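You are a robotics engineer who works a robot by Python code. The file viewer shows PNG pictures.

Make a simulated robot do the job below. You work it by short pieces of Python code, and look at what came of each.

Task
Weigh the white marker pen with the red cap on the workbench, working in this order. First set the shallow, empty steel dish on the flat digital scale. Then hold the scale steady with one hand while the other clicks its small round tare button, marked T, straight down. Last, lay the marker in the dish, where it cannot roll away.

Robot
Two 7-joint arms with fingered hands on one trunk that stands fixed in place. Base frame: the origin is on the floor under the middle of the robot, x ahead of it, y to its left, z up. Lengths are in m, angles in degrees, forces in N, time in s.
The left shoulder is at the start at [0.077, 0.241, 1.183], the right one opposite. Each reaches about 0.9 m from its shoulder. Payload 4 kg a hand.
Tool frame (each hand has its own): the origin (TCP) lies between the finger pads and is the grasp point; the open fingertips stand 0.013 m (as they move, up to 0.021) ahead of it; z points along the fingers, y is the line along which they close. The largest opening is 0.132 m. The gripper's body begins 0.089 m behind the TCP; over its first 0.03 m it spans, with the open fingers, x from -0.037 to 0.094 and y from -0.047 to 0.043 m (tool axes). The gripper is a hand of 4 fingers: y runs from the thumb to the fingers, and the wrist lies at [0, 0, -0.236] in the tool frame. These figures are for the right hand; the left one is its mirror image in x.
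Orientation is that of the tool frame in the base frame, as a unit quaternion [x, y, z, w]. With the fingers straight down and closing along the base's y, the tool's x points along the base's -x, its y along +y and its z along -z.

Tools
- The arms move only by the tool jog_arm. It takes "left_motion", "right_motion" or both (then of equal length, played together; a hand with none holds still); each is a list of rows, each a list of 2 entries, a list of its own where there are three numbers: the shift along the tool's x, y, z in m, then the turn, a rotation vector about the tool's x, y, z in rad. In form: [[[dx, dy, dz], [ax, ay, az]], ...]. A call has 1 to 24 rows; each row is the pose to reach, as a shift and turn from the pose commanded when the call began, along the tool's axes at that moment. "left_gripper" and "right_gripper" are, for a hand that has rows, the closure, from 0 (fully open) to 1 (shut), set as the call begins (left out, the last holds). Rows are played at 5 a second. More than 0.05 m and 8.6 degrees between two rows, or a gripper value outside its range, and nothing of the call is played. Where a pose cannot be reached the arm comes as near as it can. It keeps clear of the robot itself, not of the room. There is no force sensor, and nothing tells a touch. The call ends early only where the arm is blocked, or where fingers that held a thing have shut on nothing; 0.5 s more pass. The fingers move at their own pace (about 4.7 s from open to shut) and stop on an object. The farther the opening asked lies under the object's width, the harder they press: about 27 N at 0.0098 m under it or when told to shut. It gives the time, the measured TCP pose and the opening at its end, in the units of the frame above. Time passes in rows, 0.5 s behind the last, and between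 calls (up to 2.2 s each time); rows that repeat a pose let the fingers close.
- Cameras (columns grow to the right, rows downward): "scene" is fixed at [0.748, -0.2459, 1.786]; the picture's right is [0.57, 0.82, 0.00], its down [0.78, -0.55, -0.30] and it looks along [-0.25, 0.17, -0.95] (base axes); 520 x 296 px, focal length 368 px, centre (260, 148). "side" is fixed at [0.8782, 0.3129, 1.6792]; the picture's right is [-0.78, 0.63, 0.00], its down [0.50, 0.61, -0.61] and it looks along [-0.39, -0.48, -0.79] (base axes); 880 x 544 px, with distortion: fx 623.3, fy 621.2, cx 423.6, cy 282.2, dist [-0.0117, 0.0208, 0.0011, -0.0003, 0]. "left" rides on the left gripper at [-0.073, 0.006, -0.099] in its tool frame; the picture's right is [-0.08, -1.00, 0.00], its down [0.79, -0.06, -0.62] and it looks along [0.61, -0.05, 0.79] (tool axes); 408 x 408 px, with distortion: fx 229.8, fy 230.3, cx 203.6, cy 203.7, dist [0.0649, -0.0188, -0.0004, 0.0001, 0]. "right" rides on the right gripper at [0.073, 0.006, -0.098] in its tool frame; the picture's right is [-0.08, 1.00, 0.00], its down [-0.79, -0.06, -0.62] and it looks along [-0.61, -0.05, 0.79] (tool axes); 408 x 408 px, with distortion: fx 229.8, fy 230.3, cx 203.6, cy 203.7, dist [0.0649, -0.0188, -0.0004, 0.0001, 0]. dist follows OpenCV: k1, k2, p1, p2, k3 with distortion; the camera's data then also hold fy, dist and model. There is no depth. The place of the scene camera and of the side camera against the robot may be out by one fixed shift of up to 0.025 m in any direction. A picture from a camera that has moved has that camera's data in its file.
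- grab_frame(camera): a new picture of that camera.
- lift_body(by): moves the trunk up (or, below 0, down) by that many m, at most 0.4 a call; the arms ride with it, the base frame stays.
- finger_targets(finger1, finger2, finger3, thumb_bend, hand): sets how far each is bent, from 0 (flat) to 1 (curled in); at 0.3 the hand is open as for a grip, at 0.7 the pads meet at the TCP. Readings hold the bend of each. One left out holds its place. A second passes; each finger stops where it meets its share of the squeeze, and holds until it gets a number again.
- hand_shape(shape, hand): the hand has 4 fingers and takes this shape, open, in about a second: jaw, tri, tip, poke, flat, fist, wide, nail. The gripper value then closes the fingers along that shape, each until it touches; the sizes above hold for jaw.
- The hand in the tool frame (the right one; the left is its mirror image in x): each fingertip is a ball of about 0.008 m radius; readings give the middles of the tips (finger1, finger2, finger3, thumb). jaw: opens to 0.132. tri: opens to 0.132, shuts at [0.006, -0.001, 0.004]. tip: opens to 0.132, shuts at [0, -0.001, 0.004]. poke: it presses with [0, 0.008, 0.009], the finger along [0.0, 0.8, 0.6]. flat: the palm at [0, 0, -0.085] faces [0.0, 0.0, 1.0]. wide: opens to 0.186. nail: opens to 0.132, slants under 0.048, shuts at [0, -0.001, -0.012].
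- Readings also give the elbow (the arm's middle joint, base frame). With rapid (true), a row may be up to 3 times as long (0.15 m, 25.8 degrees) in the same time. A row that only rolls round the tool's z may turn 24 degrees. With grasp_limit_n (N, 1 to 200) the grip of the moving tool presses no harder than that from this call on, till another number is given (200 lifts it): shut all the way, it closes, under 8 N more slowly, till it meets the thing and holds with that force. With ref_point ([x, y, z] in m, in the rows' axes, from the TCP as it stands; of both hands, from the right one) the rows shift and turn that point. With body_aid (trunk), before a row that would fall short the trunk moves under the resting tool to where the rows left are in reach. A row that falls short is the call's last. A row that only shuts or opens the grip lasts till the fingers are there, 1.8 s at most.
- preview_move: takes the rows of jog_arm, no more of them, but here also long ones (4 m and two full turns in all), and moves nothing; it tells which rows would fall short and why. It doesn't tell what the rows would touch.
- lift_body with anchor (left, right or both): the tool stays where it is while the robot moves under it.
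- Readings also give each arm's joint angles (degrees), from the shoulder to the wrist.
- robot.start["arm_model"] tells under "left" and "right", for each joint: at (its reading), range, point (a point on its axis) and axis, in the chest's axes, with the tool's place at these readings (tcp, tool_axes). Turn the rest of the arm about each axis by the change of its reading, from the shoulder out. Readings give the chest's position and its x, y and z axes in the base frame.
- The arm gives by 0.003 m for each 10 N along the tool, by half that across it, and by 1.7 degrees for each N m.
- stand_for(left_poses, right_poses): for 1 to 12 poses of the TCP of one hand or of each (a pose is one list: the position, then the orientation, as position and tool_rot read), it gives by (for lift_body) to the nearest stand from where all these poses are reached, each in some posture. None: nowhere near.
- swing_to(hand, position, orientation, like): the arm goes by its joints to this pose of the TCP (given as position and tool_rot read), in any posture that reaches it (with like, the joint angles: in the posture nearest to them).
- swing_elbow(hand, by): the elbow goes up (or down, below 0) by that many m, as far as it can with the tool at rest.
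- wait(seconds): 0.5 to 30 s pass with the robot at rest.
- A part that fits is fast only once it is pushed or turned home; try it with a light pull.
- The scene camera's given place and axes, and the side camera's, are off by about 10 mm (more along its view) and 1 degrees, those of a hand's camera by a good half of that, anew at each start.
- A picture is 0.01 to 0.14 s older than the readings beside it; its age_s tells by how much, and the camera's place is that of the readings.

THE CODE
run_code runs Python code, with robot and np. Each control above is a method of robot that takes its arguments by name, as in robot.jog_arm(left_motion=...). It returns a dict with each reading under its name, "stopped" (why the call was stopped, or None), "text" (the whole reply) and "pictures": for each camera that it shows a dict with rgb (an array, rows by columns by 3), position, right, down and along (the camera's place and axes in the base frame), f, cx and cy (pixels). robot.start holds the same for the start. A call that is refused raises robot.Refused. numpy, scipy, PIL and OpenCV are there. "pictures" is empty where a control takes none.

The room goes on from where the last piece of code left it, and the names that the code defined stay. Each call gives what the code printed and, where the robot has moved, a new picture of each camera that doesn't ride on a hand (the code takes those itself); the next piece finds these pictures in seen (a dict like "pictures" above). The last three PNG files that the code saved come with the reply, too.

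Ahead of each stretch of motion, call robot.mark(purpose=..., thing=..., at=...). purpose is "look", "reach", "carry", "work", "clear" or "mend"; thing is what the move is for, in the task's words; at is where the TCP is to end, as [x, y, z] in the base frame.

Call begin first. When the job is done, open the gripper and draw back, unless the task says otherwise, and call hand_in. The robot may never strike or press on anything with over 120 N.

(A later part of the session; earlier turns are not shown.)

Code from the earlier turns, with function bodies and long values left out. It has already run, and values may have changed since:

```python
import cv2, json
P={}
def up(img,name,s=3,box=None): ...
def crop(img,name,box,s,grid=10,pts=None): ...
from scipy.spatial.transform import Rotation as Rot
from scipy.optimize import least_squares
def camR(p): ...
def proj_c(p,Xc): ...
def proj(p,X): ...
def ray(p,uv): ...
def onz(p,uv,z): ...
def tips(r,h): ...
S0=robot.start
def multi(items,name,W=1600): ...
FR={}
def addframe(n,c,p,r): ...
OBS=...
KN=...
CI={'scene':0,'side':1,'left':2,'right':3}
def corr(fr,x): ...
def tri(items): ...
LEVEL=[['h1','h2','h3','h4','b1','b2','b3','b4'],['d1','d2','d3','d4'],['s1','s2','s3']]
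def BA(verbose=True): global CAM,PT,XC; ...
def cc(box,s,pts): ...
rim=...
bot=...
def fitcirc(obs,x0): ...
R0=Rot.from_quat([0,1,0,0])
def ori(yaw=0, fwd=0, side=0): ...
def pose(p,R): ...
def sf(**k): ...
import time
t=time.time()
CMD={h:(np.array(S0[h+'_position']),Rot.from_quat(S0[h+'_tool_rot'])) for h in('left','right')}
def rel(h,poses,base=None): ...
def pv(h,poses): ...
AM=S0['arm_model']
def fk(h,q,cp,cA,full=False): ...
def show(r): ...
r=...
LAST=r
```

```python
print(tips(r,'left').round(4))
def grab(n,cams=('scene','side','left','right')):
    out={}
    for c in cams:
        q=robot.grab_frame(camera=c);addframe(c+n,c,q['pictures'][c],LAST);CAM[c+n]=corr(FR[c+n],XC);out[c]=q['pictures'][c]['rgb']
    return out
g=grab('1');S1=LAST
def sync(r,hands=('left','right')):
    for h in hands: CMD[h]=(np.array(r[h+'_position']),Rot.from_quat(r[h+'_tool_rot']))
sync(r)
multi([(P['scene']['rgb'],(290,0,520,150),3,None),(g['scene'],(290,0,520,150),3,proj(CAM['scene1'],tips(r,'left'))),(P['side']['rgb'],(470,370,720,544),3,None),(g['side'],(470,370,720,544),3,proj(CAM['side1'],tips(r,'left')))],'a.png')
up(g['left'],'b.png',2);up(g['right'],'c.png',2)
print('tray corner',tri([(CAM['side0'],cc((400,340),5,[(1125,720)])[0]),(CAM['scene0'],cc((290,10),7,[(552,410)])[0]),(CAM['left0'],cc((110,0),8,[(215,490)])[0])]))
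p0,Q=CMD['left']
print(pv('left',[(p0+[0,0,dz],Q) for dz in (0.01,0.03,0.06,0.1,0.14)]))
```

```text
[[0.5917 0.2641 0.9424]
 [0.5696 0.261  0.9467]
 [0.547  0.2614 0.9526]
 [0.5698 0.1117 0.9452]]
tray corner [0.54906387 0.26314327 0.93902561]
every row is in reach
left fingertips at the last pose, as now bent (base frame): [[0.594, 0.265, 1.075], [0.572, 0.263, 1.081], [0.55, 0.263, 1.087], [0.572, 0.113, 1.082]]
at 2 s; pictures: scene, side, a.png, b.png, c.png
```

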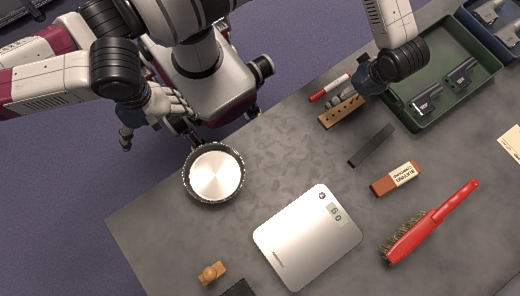

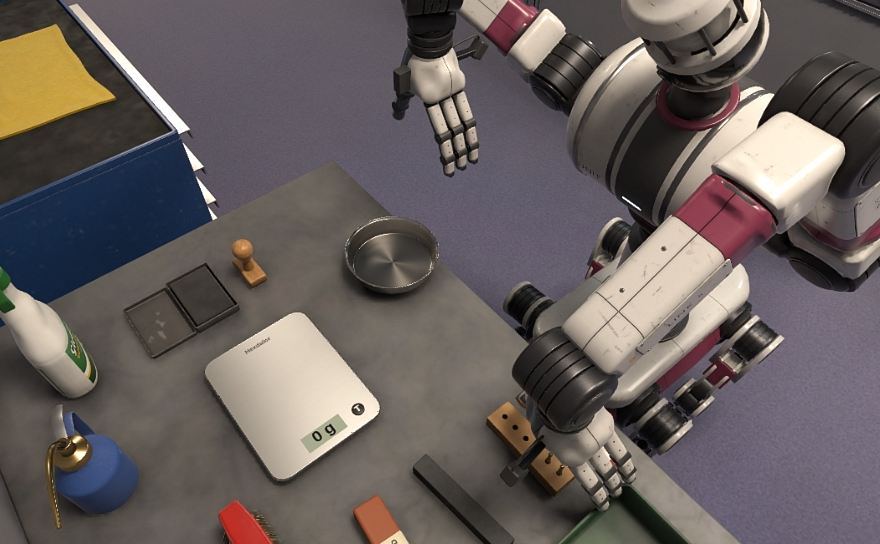

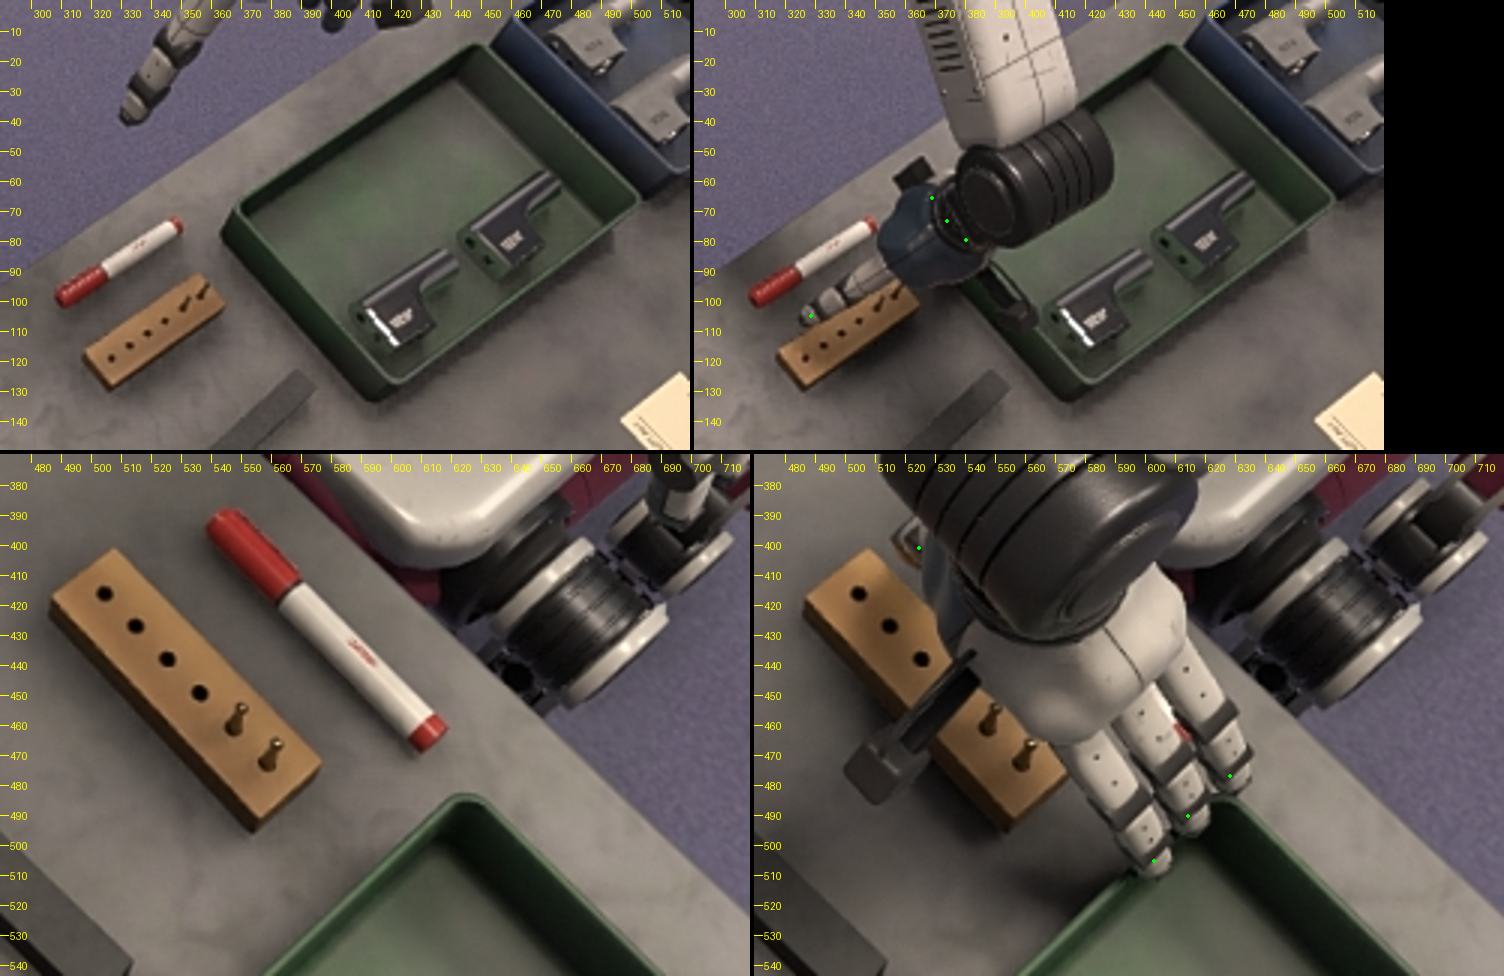

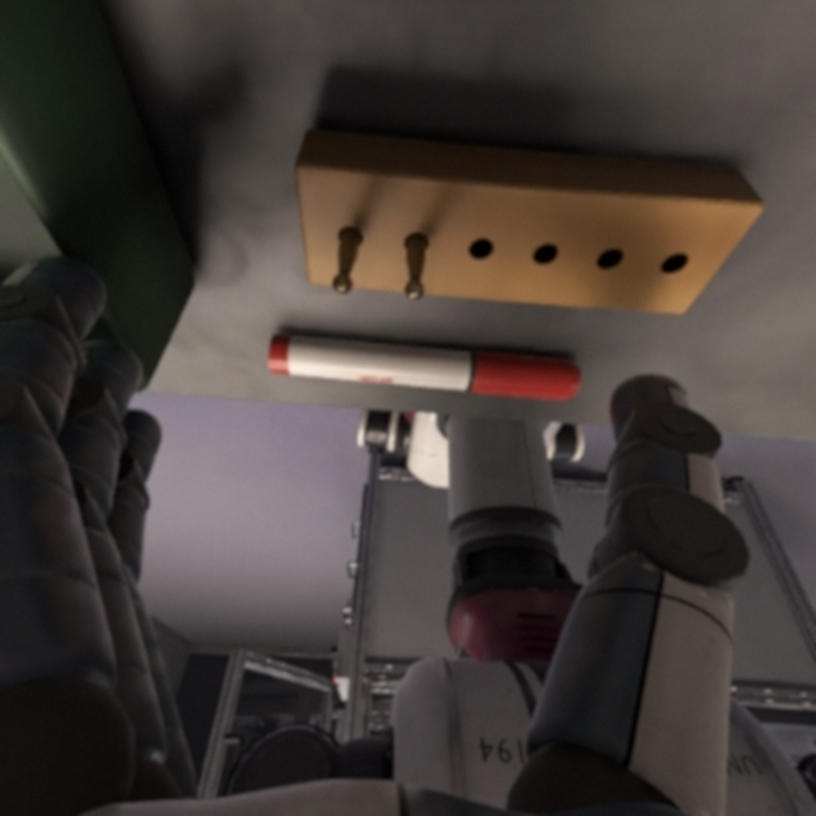

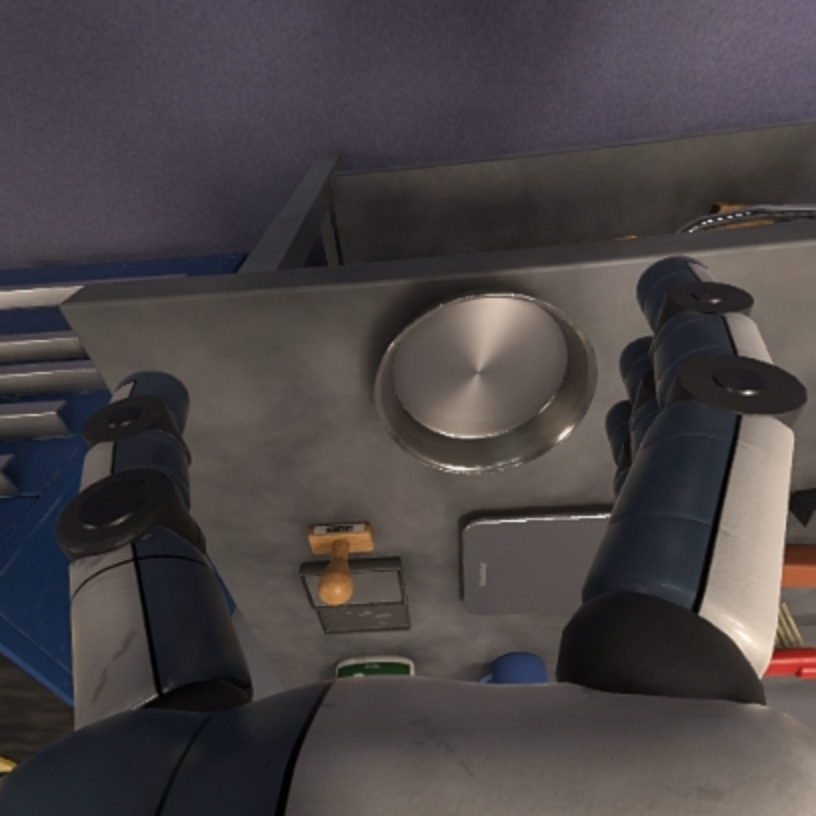

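```python
names=list(PT)
crop(g['left'],'a.png',(120,55,400,215),6,10,proj(CAM['left1'],np.array([PT[k] for k in names])))
crop(g['right'],'b.png',(20,130,320,330),5,10,proj(CAM['right1'],np.array([PT[k] for k in names])))
ps=proj(CAM['side1'],np.r_[tips(S1,'left'),tips(S1,'right')]);pc=proj(CAM['scene1'],np.r_[tips(S1,'left'),tips(S1,'right')])
multi([(g['side'],(380,80,495,190),6,ps),(g['side'],(575,450,655,520),8,ps),(g['scene'],(105,100,205,160),8,pc),(g['scene'],(305,80,365,125),8,pc)],'c.png')
```

```text
at 2 s; pictures: a.png, b.png, c.png
```

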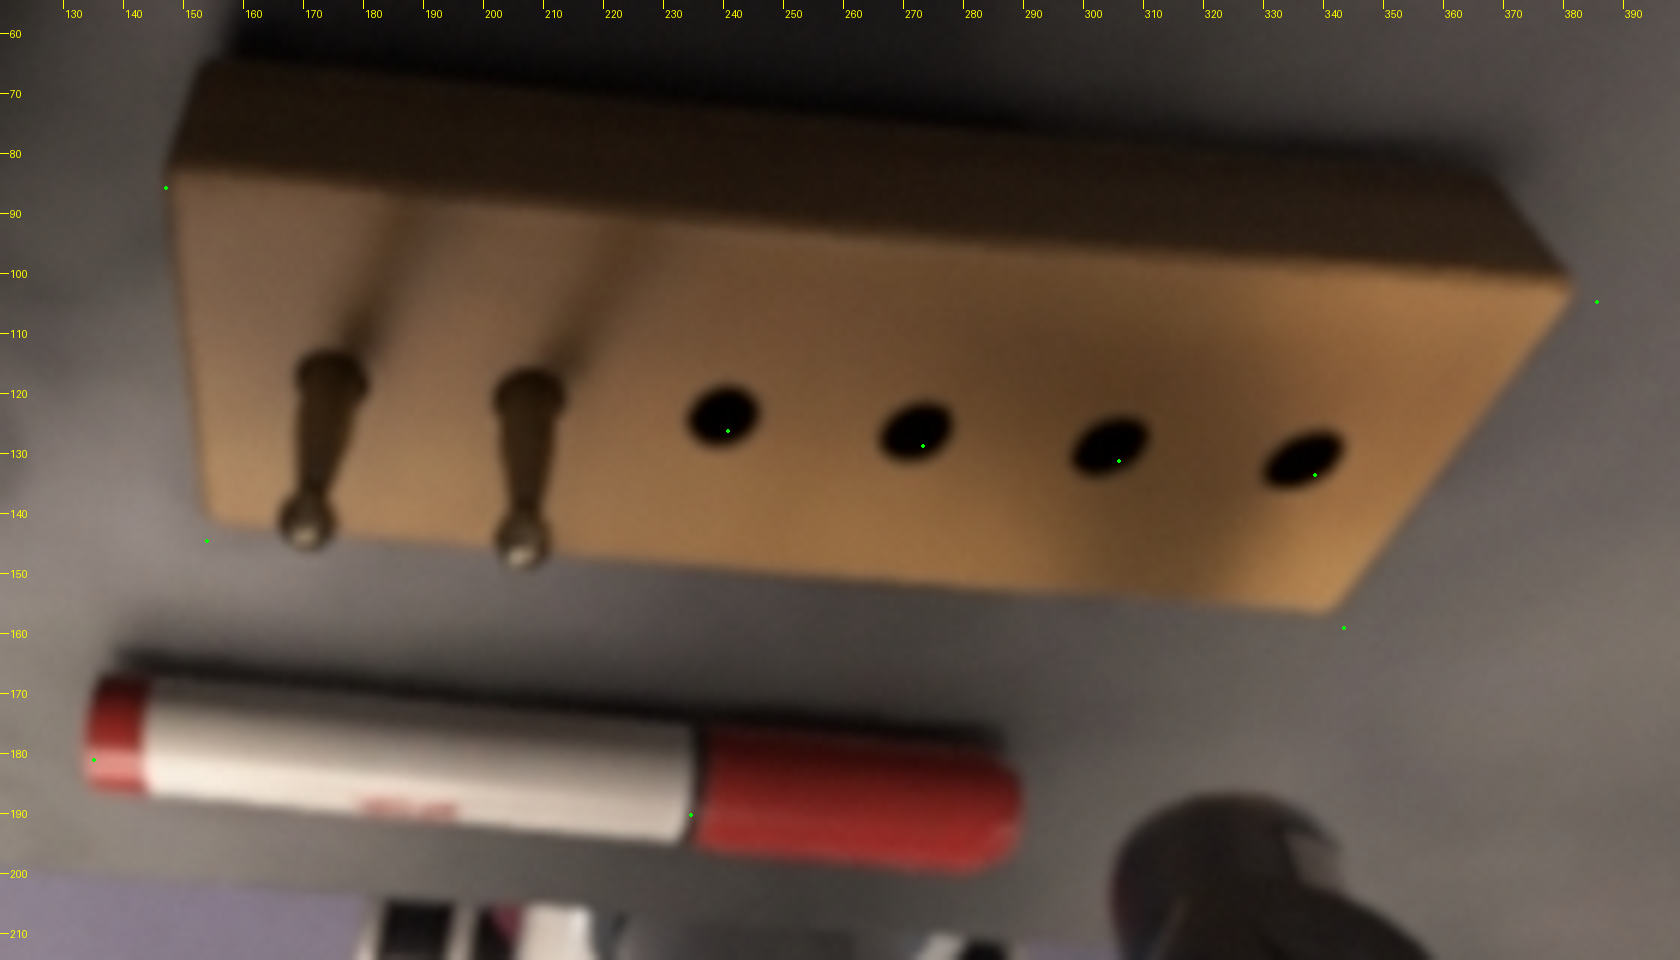

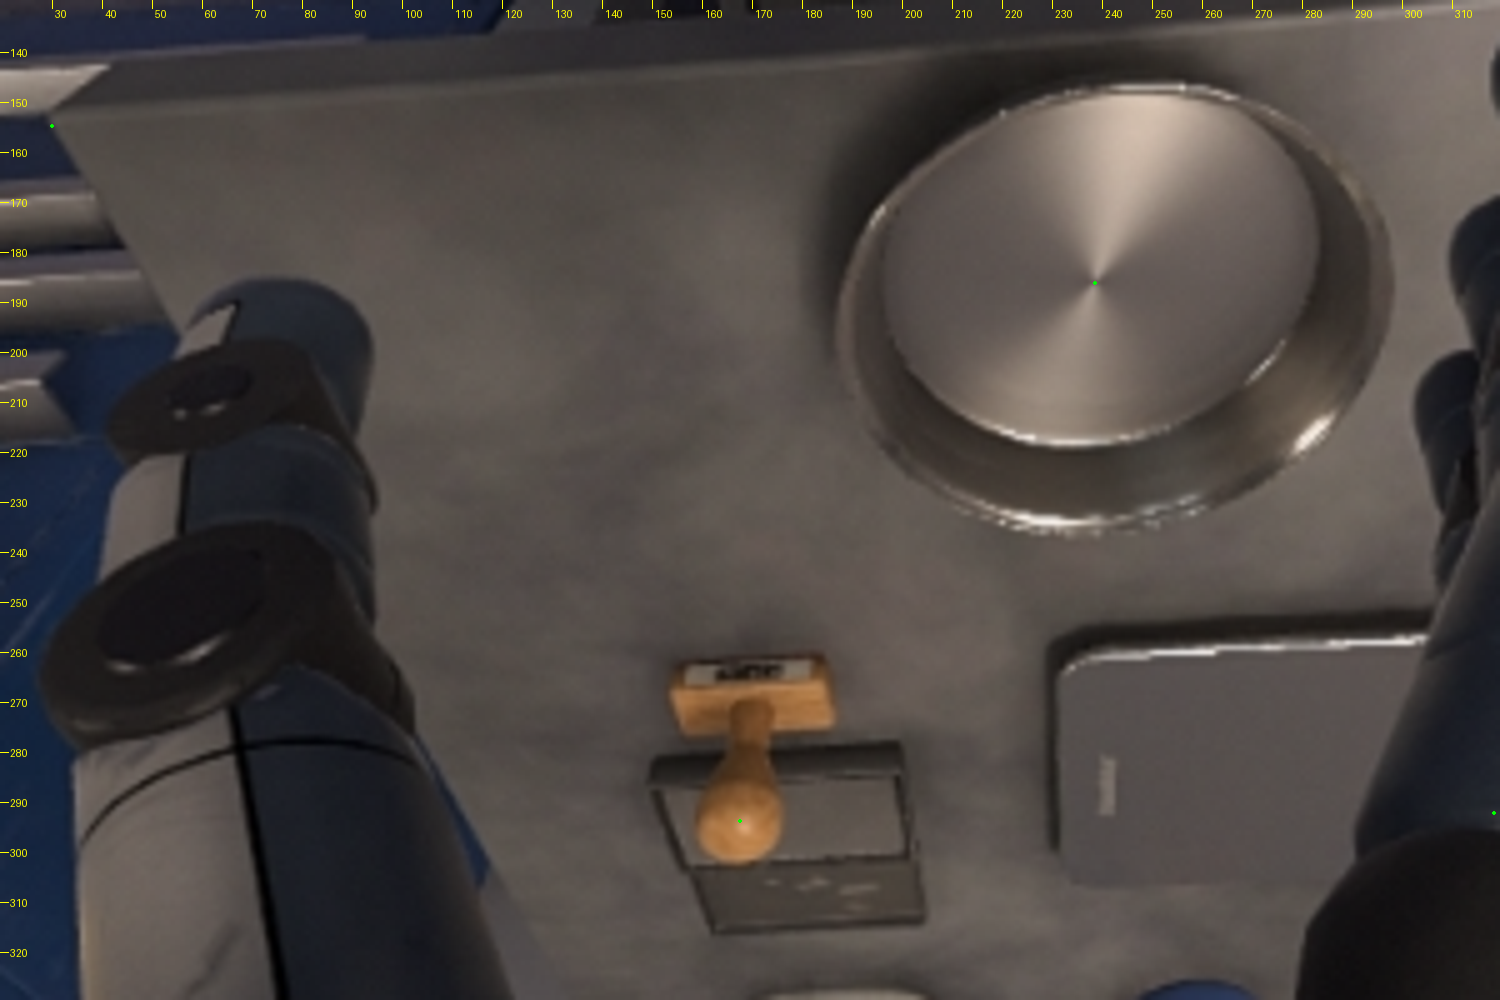

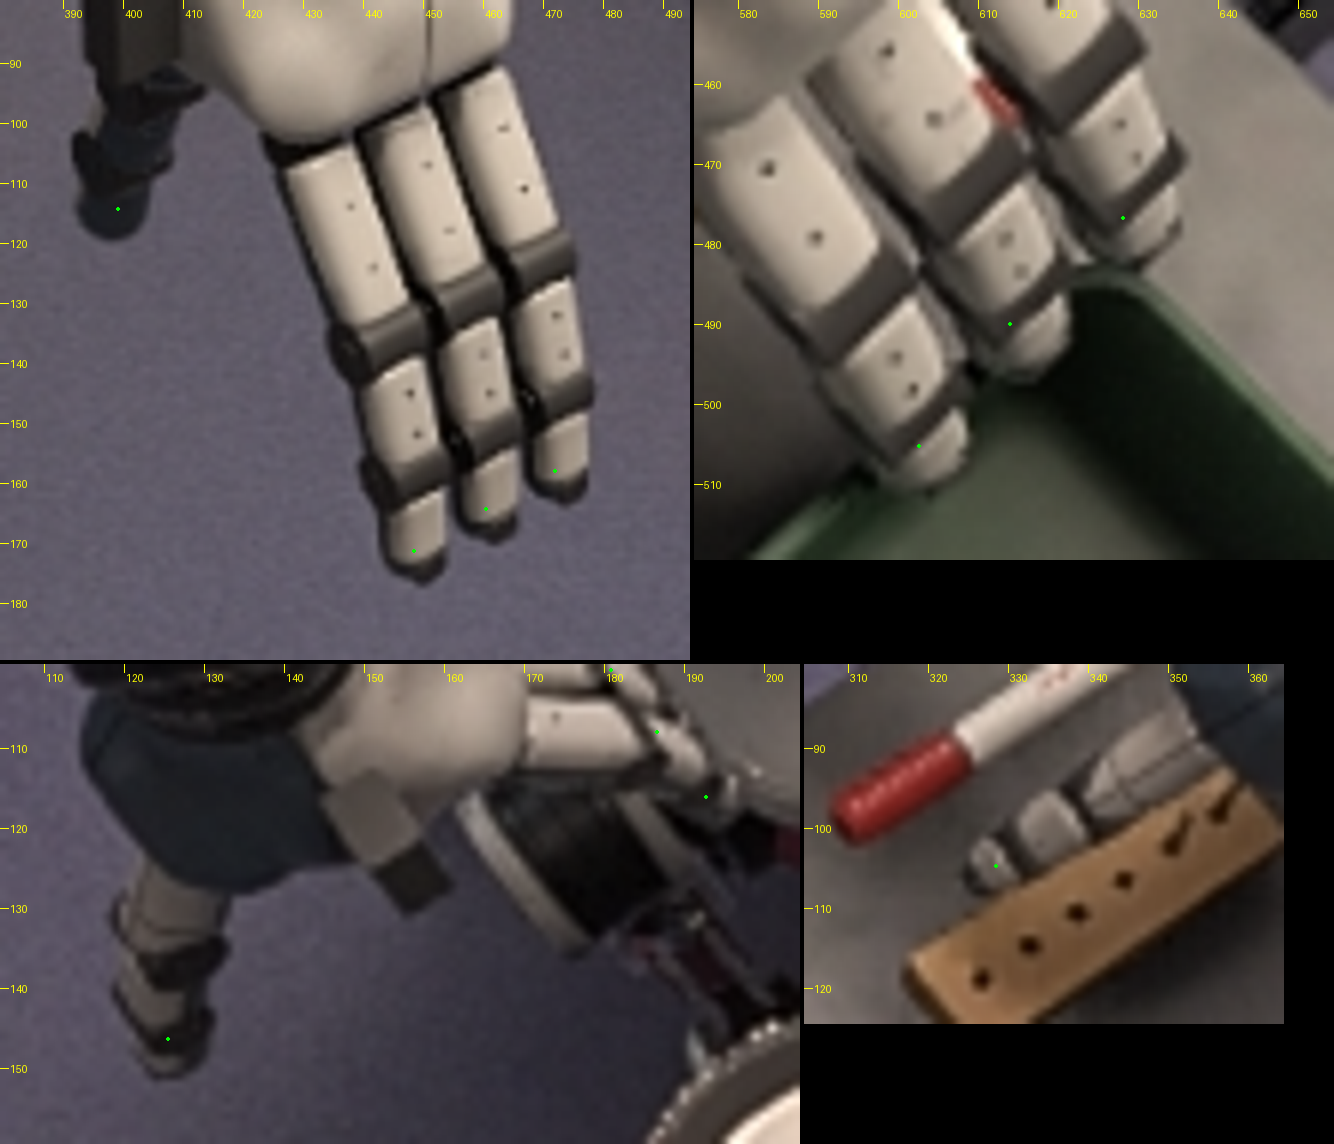

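```python
def D(box,s,sg=None,**k): return {n:cc(box,s,[v])[0]+((sg,) if sg else ()) for n,v in k.items()}
OBS['left1']=D((120,55),6,0.7,h4=(723,417),h3=(916,432),h2=(1110,447),h1=(1303,460),b4=(167,168),b3=(209,522),b2=(1577,280),b1=(1332,614),mj=(695,783),me=(100,733))
OBS['right1']=D((20,130),5,tc=(46,118),dish=(1095,283),ball=(739,821))
T1L,T1R=tips(S1,'left'),tips(S1,'right')
KN+=[('side0',T1R[3],(398,113.7),1),('side0',T1R[2],(448.3,171),1),('side0',T1R[1],(460.7,164.4),1),('side0',T1R[0],(472.3,158),1),('side0',T1L[0],(602.7,504.9),1),('side0',T1L[1],(615,490.8),1),('side0',T1L[2],(629,476.7),1),('scene0',T1R[3],(125.8,146.8),1),('scene0',T1L[3],(328.2,104.8),0.8)]
def corr(fr,x,e=None):
    p=dict(fr['p']);i=CI[fr['cam']];t=x[6*i:6*i+3];w=x[6*i+3:6*i+6]
    if e is not None: t=t+e[:3];w=w+e[3:]
    R=camR(p)
    p['position']=p['position']+R@t+(x[24:27] if i<2 else 0)
    p['right'],p['down'],p['along']=(R@Rot.from_rotvec(w).as_matrix()).T
    return p
EXTRA=[lambda pts,C:[(pts['mj'][2]-pts['tc'][2]-0.0095)/0.0015,(pts['me'][2]-pts['tc'][2]-0.009)/0.0015]]
def BA(verbose=True):
    global XC,PT,CAM
    names=sorted({k for o in OBS.values() for k in o if sum(k in q for q in OBS.values())>1})
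    hf=[f for f in OBS if FR[f]['cam'] in('left','right')]
    x0=np.r_[XC,np.concatenate([tri([(corr(FR[f],XC),o[k][:2]) for f,o in OBS.items() if k in o]) for k in names]),np.zeros(6*len(hf))]
    n0=27+3*len(names)
    def cams(x,fs): return {f:corr(FR[f],x,x[n0+6*hf.index(f):n0+6*hf.index(f)+6] if f in hf else None) for f in fs}
    def res(x,show=False):
        pts={k:x[27+3*i:30+3*i] for i,k in enumerate(names)}
        C=cams(x,OBS);r=[]
        for f,o in OBS.items():
            ks=[k for k in o if k in pts]
            e=proj(C[f],np.array([pts[k] for k in ks]))-np.array([o[k][:2] for k in ks])
            sg=np.array([o[k][2] if len(o[k])>2 else 0.5 for k in ks])
            if show: print(f,'rms',np.sqrt((e**2).mean()).round(2),{k:tuple(v.round(1).tolist()) for k,v in zip(ks,e) if abs(v).max()>0.8})
            r+=list((e/sg[:,None]).ravel())
        for f,X,uv,s in KN:
            e=proj(C[f],X)[0]-uv
            if show and abs(e).max()>s: print(f,e.round(1),end='; ')
            r+=list(e/s)
        for i in range(4):
            sp=np.array([0.007,0.007,0.016])*(1 if i<2 else 0.6);sr=np.radians(0.7)*(1 if i<2 else 0.6)
            r+=list(x[6*i:6*i+3]/sp)+list(x[6*i+3:6*i+6]/sr)
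        r+=list(x[24:27]/0.013)
        r+=list((x[n0:].reshape(-1,6)/np.r_[[0.0006]*3,[0.002]*3]).ravel())
        for g in LEVEL:
            z=np.array([pts[k][2] for k in g if k in pts]);r+=list((z-z.mean())/0.0004)
        for e in EXTRA: r+=list(e(pts,C))
        return np.array(r)
    s=least_squares(res,x0,x_scale=0.01,loss='soft_l1',f_scale=2,max_nfev=25)
    XC=s.x[:27];PT={k:s.x[27+3*i:30+3*i] for i,k in enumerate(names)};CAM=cams(s.x,FR)
    sd=np.sqrt(np.diag(np.linalg.inv(s.jac.T@s.jac)))
    if verbose:
        res(s.x,True);print('\ncost',s.cost)
        for c,i in CI.items(): print(c,(XC[6*i:6*i+3]*1000).round(1),np.degrees(XC[6*i+3:6*i+6]).round(2))
        print('shift',XC[24:27].round(4))
        for i,k in enumerate(names): print(k,PT[k].round(4),(sd[27+3*i:30+3*i]*1000).round(1))
BA()
rim['right1']=cc((20,130),5,[(842,330),(878,213),(1003,113),(1140,88),(1290,120),(1385,260),(1315,435),(1180,508),(1050,524),(900,455)])
bot['right1']=cc((20,130),5,[(884,290),(930,390),(1000,430),(1080,443),(1160,428),(1265,365),(1318,250),(1280,140)])
print('rim',fitcirc(rim,[.54,-.215,.92,.08]));print('bot',fitcirc(bot,[.54,-.215,.89,.06]))
# block foot -> bench height
for k,uv in (('b4',(205,60)),('b2',(1492,172))):
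    d=ray(CAM['left1'],cc((120,55),6,[uv]))[0];o=CAM['left1']['position'];t=np.dot(PT[k][:2]-o[:2],d[:2])/np.dot(d[:2],d[:2]);print('foot',o+t*d)
for x in [0.789,0.80,0.81,0.82]: print(x,pv('right',[((0.539,-0.2155,0.9),ori()),((x,-0.14,0.93),ori())]).split('\n')[0])
for o in [(0,0,0),(0,10,0),(0,15,-10)]: print('T',o,pv('left',[((0.6,0.15,1.0),ori()),((0.734,-0.034,0.93),ori(*o))]).split('\n')[0])
```

```text
side0 rms 0.17 {}
scene0 rms 0.24 {}
left0 rms 0.24 {}
right0 rms 0.25 {}
left1 rms 0.3 {}
right1 rms 0.14 {}
side0 [1.1 0.2]; 
cost 23.811472575208544
scene [-0.8  3.8 -4.9] [-0.35  0.56  0.77]
side [-0.1  3.  -5.4] [-0.5  -0.03 -0.07]
left [ 7.3 -0.3 -4. ] [-0.31  0.34  0.28]
right [  2.5   1.7 -14.1] [-0.03  0.16  0.25]
shift [ 0.02   -0.002  -0.0043]
T [ 0.7345 -0.0348  0.9019] [1.  1.  2.4]
b1 [0.5689 0.085  0.9043] [0.9 0.7 1.3]
b2 [0.6077 0.0851 0.904 ] [0.8 0.7 1.3]
b3 [0.5691 0.2129 0.9042] [0.9 0.6 1.3]
b4 [0.6073 0.2127 0.9042] [0.8 0.6 1.3]
ball [ 0.7269 -0.3485  0.9453] [1.1 1.2 1.7]
d1 [ 0.7599 -0.0455  0.9011] [1.  1.  1.8]
d2 [ 0.7601 -0.0234  0.901 ] [1.  1.  1.8]
d3 [ 0.819  -0.0229  0.9011] [1.  1.  1.8]
d4 [ 0.8192 -0.0457  0.9011] [1.  1.  1.8]
dish [ 0.5387 -0.216   0.8943] [1.  0.8 1.3]
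h1 [0.5882 0.0991 0.9043] [0.8 0.6 1.3]
h2 [0.5882 0.119  0.9043] [0.8 0.6 1.3]
h3 [0.5883 0.139  0.9043] [0.8 0.6 1.3]
h4 [0.5883 0.1589 0.9043] [0.8 0.6 1.3]
me [0.5194 0.235  0.8921] [1.  0.7 1.5]
mj [0.5177 0.1483 0.892 ] [1.  0.7 1.5]
s1 [0.7035 0.0737 0.9052] [1.  0.9 2. ]
s2 [0.7273 0.0767 0.905 ] [1.  0.9 2. ]
tc [ 0.4705 -0.4953  0.8829] [1.4 1.7 1.5]
rim (array([ 0.5382, -0.216 ,  0.9221,  0.0738]), np.float64(0.0012))
bot (array([ 0.5386, -0.2158,  0.8937,  0.0635]), np.float64(0.0007))
foot [0.60728649 0.21253547 0.88325719]
foot [0.60761489 0.08517728 0.88381404]
0.789 every row is in reach
0.8 right hand would fall short: row 2 (row 2: the arm is stretched; short by 0.005 m and 0.0 degrees; the last pose is in reach with the trunk moved by -0.05 m; with body_aid the robot looks for a place from which the rows are in reach)
0.81 right hand would fall short: row 2 (row 2: the arm is stretched; short by 0.014 m and 0.0 degrees; the last pose is in reach with the trunk moved by -0.05 m; with body_aid the robot looks for a place from which the rows are in reach)
0.82 right hand would fall short: row 2 (row 2: the arm is stretched; short by 0.025 m and 0.0 degrees; the last pose is in reach with the trunk moved by -0.05 m; with body_aid the robot looks for a place from which the rows are in reach)
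T (0, 0, 0) every row is in reach
T (0, 10, 0) every row is in reach
T (0, 15, -10) every row is in reach
at 2 s; pictures: scene, side
```

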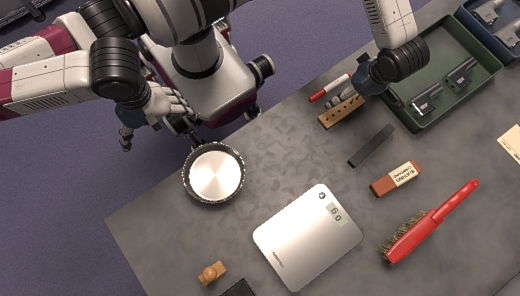

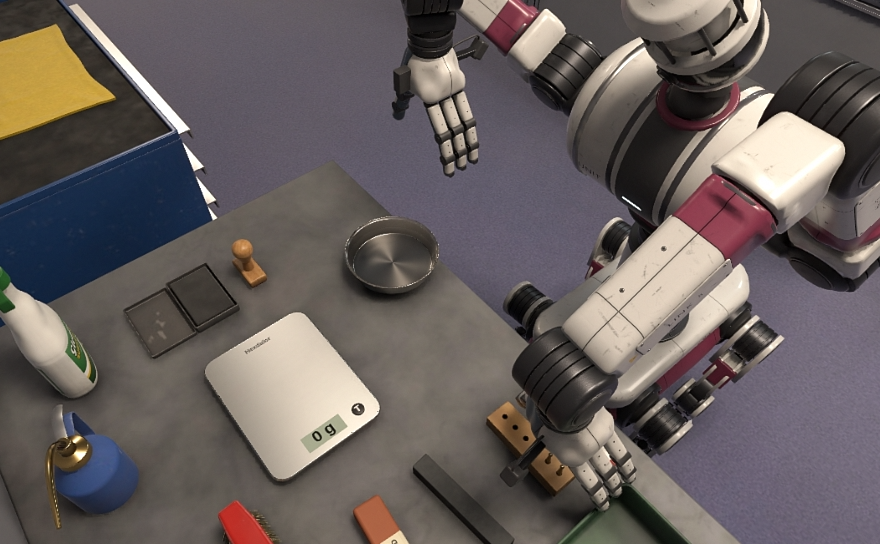

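```python
def on_tool_x(f,r,h,uv,x):
    p=CAM[f];Q=Rot.from_quat(r[h+'_tool_rot']);o=Q.inv().apply(p['position']-np.array(r[h+'_position']));d=Q.inv().apply(ray(p,uv))
    return (o+d*((x-o[0])/d[:,0])[:,None]).round(4)
print(on_tool_x('right0',S0,'right',[(355,148.3),(369.5,189.5)],0.033))
print(on_tool_x('right0',S0,'right',[(61.3,207.5),(55.9,250.9)],0.0115))
print(on_tool_x('side0',S0,'left',[(694,346.5),(693,374)],-0.033))
print(on_tool_x('side0',S0,'left',[(606.5,254),(588,265)],-0.0115))
from scipy.spatial.transform import Slerp
from scipy.interpolate import PchipInterpolator
def path(h,wps,n=None,step=0.035,ang=7.0,ease=True):
    """smooth path from the commanded pose through waypoints [(p,R)]"""
    ps=np.array([CMD[h][0]]+[np.array(w[0],float) for w in wps]);Rs=[CMD[h][1]]+[w[1] for w in wps]
    seg=[max(np.linalg.norm(ps[i+1]-ps[i])/step,np.degrees((Rs[i].inv()*Rs[i+1]).magnitude())/ang,1e-3) for i in range(len(wps))]
    u=np.r_[0,np.cumsum(seg)]
    if n is None: n=max(2,int(np.ceil(u[-1]*1.1)))
    t=np.arange(1,n+1)/n
    if ease:
        a=0.2;v=1/(1-a)
        t=np.where(t<a,v*t*t/(2*a),np.where(t>1-a,1-v*(1-t)**2/(2*a),v*(t-a/2)))
    s=np.clip(t*u[-1],0,u[-1]);P_=PchipInterpolator(u,ps)(s);S=Slerp(u,Rot.concatenate(Rs))(s)
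    return [(P_[i],S[i]) for i in range(n)]
def jog(left=None,right=None,**k):
    global LAST
    a={}
    if left is not None: a['left_motion']=rel('left',left)
    if right is not None: a['right_motion']=rel('right',right)
    r=robot.jog_arm(**a,**k);LAST=r
    for h,w in(('left',left),('right',right)):
        if w is not None:
            CMD[h]=(np.array(w[-1][0],float),w[-1][1])
            print(h,'err mm',((np.array(r[h+'_position'])-CMD[h][0])*1000).round(1),'deg',np.degrees((Rot.from_quat(r[h+'_tool_rot'])*CMD[h][1].inv()).as_rotvec()).round(2))
    print('stopped',r['stopped'],[l for l in r['text'].split('\n') if ':' not in l])
    return r
pl=path('left',[(CMD['left'][0]+[0,0,0.03],CMD['left'][1]),((0.66,0.14,1.02),ori(0,5,-10))])
print(len(pl),pv('left',pl))
pr=path('right',[((0.5386,-0.216,0.975),ori(90))])
print(len(pr),pv('right',pr))
```

```text
[[ 0.033   0.0681 -0.0201]
 [ 0.033   0.0582 -0.0488]]
[[ 0.0115 -0.0685 -0.0182]
 [ 0.0115 -0.0563 -0.0473]]
[[-0.033   0.0582 -0.0523]
 [-0.033   0.0699 -0.0217]]
[[-0.0115 -0.0556 -0.0511]
 [-0.0115 -0.0702 -0.0207]]
5 every row is in reach
left fingertips at the last pose, as now bent (base frame): [[0.686, 0.214, 0.998], [0.663, 0.212, 0.996], [0.64, 0.212, 0.994], [0.661, 0.065, 1.025]]
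15 every row is in reach
right fingertips at the last pose, as now bent (base frame): [[0.467, -0.239, 0.968], [0.467, -0.216, 0.968], [0.467, -0.193, 0.968], [0.616, -0.216, 0.968]]
at 2 s; pictures: scene, side
```

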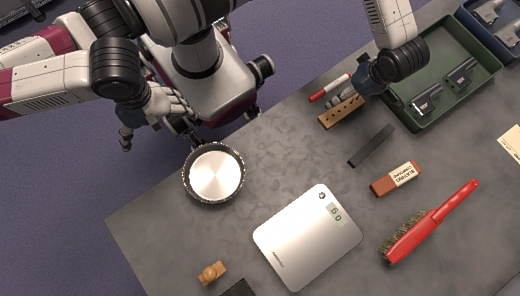

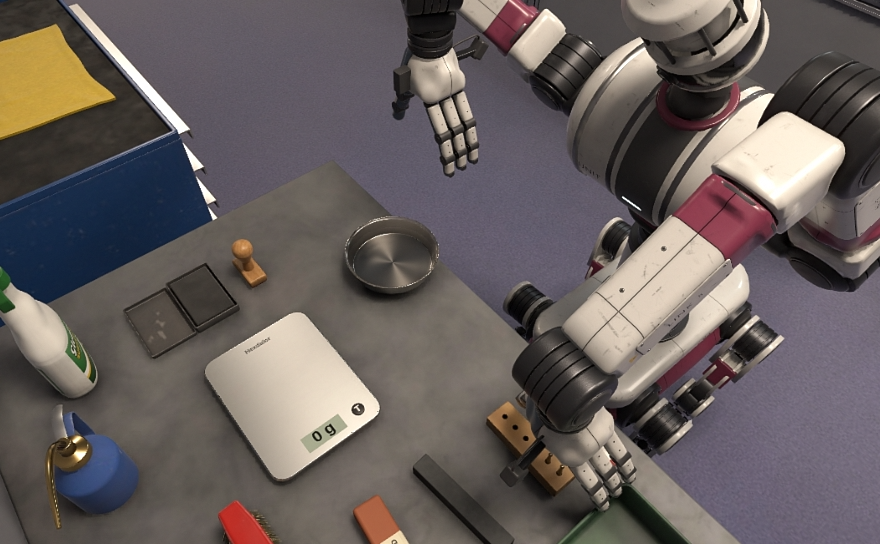

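```python
import re
def pvtips(h,rows=None):
    t=robot.preview_move(**{h+'_motion':rows or [[[0,0,0],[0,0,0]]]})['text']
    return np.array(json.loads(t[t.index('[['):].split('\n')[0]))
print(pvtips('left')-tips(LAST,'left'),pvtips('right')-tips(LAST,'right'))
CMD['right']=(np.array([0.4289,-0.2628,1.0619]),R0)
robot.mark(purpose='mend',thing='left hand off the green tray rim',at=[0.66,0.14,1.03])
pl=path('left',[(CMD['left'][0]+[0,0,0.04],CMD['left'][1]),((0.66,0.14,1.03),ori(0,5,-10))],n=8)
r=jog(left=pl)
if r['stopped'] is None:
    robot.mark(purpose='reach',thing='steel dish',at=[0.5386,-0.216,0.912])
    r=jog(right=path('right',[((0.5386,-0.216,0.975),ori(90))]))
show(r)
```

```text
[[ 2.99026525e-04 -1.13222323e-03 -7.37096898e-03]
 [ 4.16311704e-04  3.57848989e-05 -5.71831539e-03]
 [ 9.67918467e-04 -3.72187726e-04 -5.58675562e-03]
 [ 1.99489446e-04 -6.69593228e-04 -3.17920269e-03]] [[ 0.00164251  0.00025436 -0.00215436]
 [ 0.0020428   0.00019956 -0.00239956]
 [ 0.00174149 -0.00035384 -0.00234616]
 [ 0.0026412  -0.00070134 -0.00249866]]
left err mm [ 1.   0.7 -4.7] deg [-1.02  0.63 -0.01]
stopped None []
right err mm [-0.5 -1.   0.3] deg [0.08 0.08 0.  ]
stopped None []
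stopped None t 7.4
left [0.6609, 0.1406, 1.0249] [0.003, 0.995, -0.096, 0.038] open 0.132 jaw [0.3, 0.3, 0.3, 0.3] q [162.9, 21.9, 40.9, 83.8, -33.6, -67.5, 122.8] elbow [0.3753, 0.3498, 1.3014]
   tips [[-0.0231, 0.0745, 0.005], [-0.0001, 0.0733, 0.0047], [0.0232, 0.0738, 0.0049], [-0.0001, -0.076, 0.0038]]
right [0.5381, -0.217, 0.9753] [0.707, -0.707, -0.001, 0.0] open 0.1319 jaw [0.3, 0.3, 0.3, 0.3] q [140.4, 49.8, 80.7, 113.1, 111.0, 94.1, 62.7] elbow [0.3683, -0.4815, 1.1786]
   tips [[0.0229, 0.0736, 0.0051], [0.0003, 0.0737, 0.0049], [-0.023, 0.0743, 0.005], [0.0006, -0.0744, 0.0038]]
chest [0.1294, -0.0001, 1.0759] [0.922, 0.0001, -0.3873] [-0.086, 0.265]
at 7 s; pictures: scene, side
```

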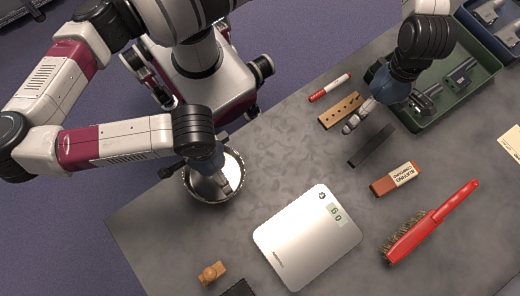

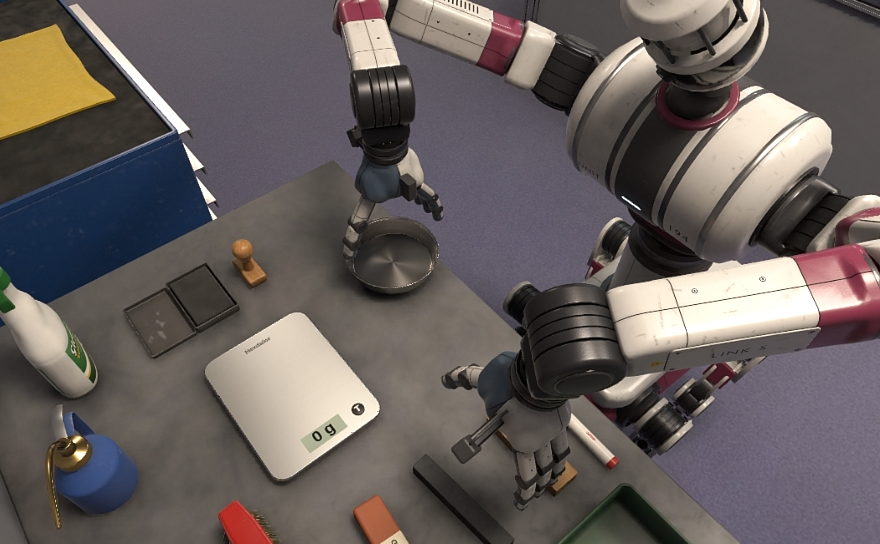

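```python
r=robot.lift_body(by=-0.06,anchor='both');print(r['stopped'],r['text'].split('\n')[-1])
r=robot.hand_shape(shape='wide',hand='right');LAST=r;show(r)
S2=r;g=grab('2')
print(pvtips('left')-tips(LAST,'left'),pvtips('right')-tips(LAST,'right'))
th=np.linspace(0,2*np.pi,40)
def circ(c,rad): return np.c_[c[0]+rad*np.cos(th),c[1]+rad*np.sin(th),np.full(len(th),c[2])]
crop(g['right'],'a.png',(0,0,408,408),3,20,proj(CAM['right2'],np.r_[circ((0.5382,-0.216,0.9221),0.0738),circ((0.5386,-0.2158,0.8937),0.0635),np.array(list(PT.values())),tips(r,'right')]))
crop(g['left'],'b.png',(0,0,408,408),3,20,proj(CAM['left2'],np.array(list(PT.values()))))
```

```text
None chest axes: [[0.8263, 0.0, -0.5633], [0.0, 1.0, 0.0], [0.5633, 0.0, 0.8263]]
stopped None t 10.0
left [0.6623, 0.141, 1.0247] [0.003, 0.995, -0.097, 0.038] open 0.132 jaw [0.3, 0.3, 0.3, 0.3] q [169.5, 32.8, 65.9, 87.3, -49.3, -84.0, 137.8] elbow [0.4177, 0.4019, 1.2098]
   tips [[-0.0231, 0.0745, 0.005], [-0.0001, 0.0733, 0.0047], [0.0232, 0.0738, 0.0049], [-0.0001, -0.076, 0.0038]]
right [0.5383, -0.217, 0.9738] [-0.706, 0.708, 0.001, 0.0] open 0.1839 wide [0.02, 0.02, 0.02, 0.0] q [156.3, 51.3, 89.1, 115.7, 118.8, 102.4, 67.6] elbow [0.3986, -0.4886, 1.1299]
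   tips [[0.0225, 0.1013, -0.0123], [0.0003, 0.1021, -0.0125], [-0.0233, 0.1024, -0.0121], [0.0002, -0.1008, -0.0145]]
chest [0.1767, -0.0012, 1.0147] [0.8255, 0.0, -0.5645] [-0.026, 0.325]
[[-7.00886514e-04 -1.16488545e-03 -2.16120401e-04]
 [-7.29177619e-04 -1.31772118e-05  1.03210452e-05]
 [-5.18486802e-04 -4.32512561e-04  7.62323819e-05]
 [-6.71507972e-04 -6.96677847e-04 -6.29989499e-04]] [[-9.54207908e-04 -7.69151276e-04  7.88320408e-04]
 [-2.17316978e-04  2.89807652e-05  5.55831894e-04]
 [ 1.64621222e-05 -5.72316123e-04  9.22073000e-04]
 [-1.19410004e-04  5.05583970e-04  1.84308698e-03]]
at 10 s; pictures: scene, side, a.png, b.png
```

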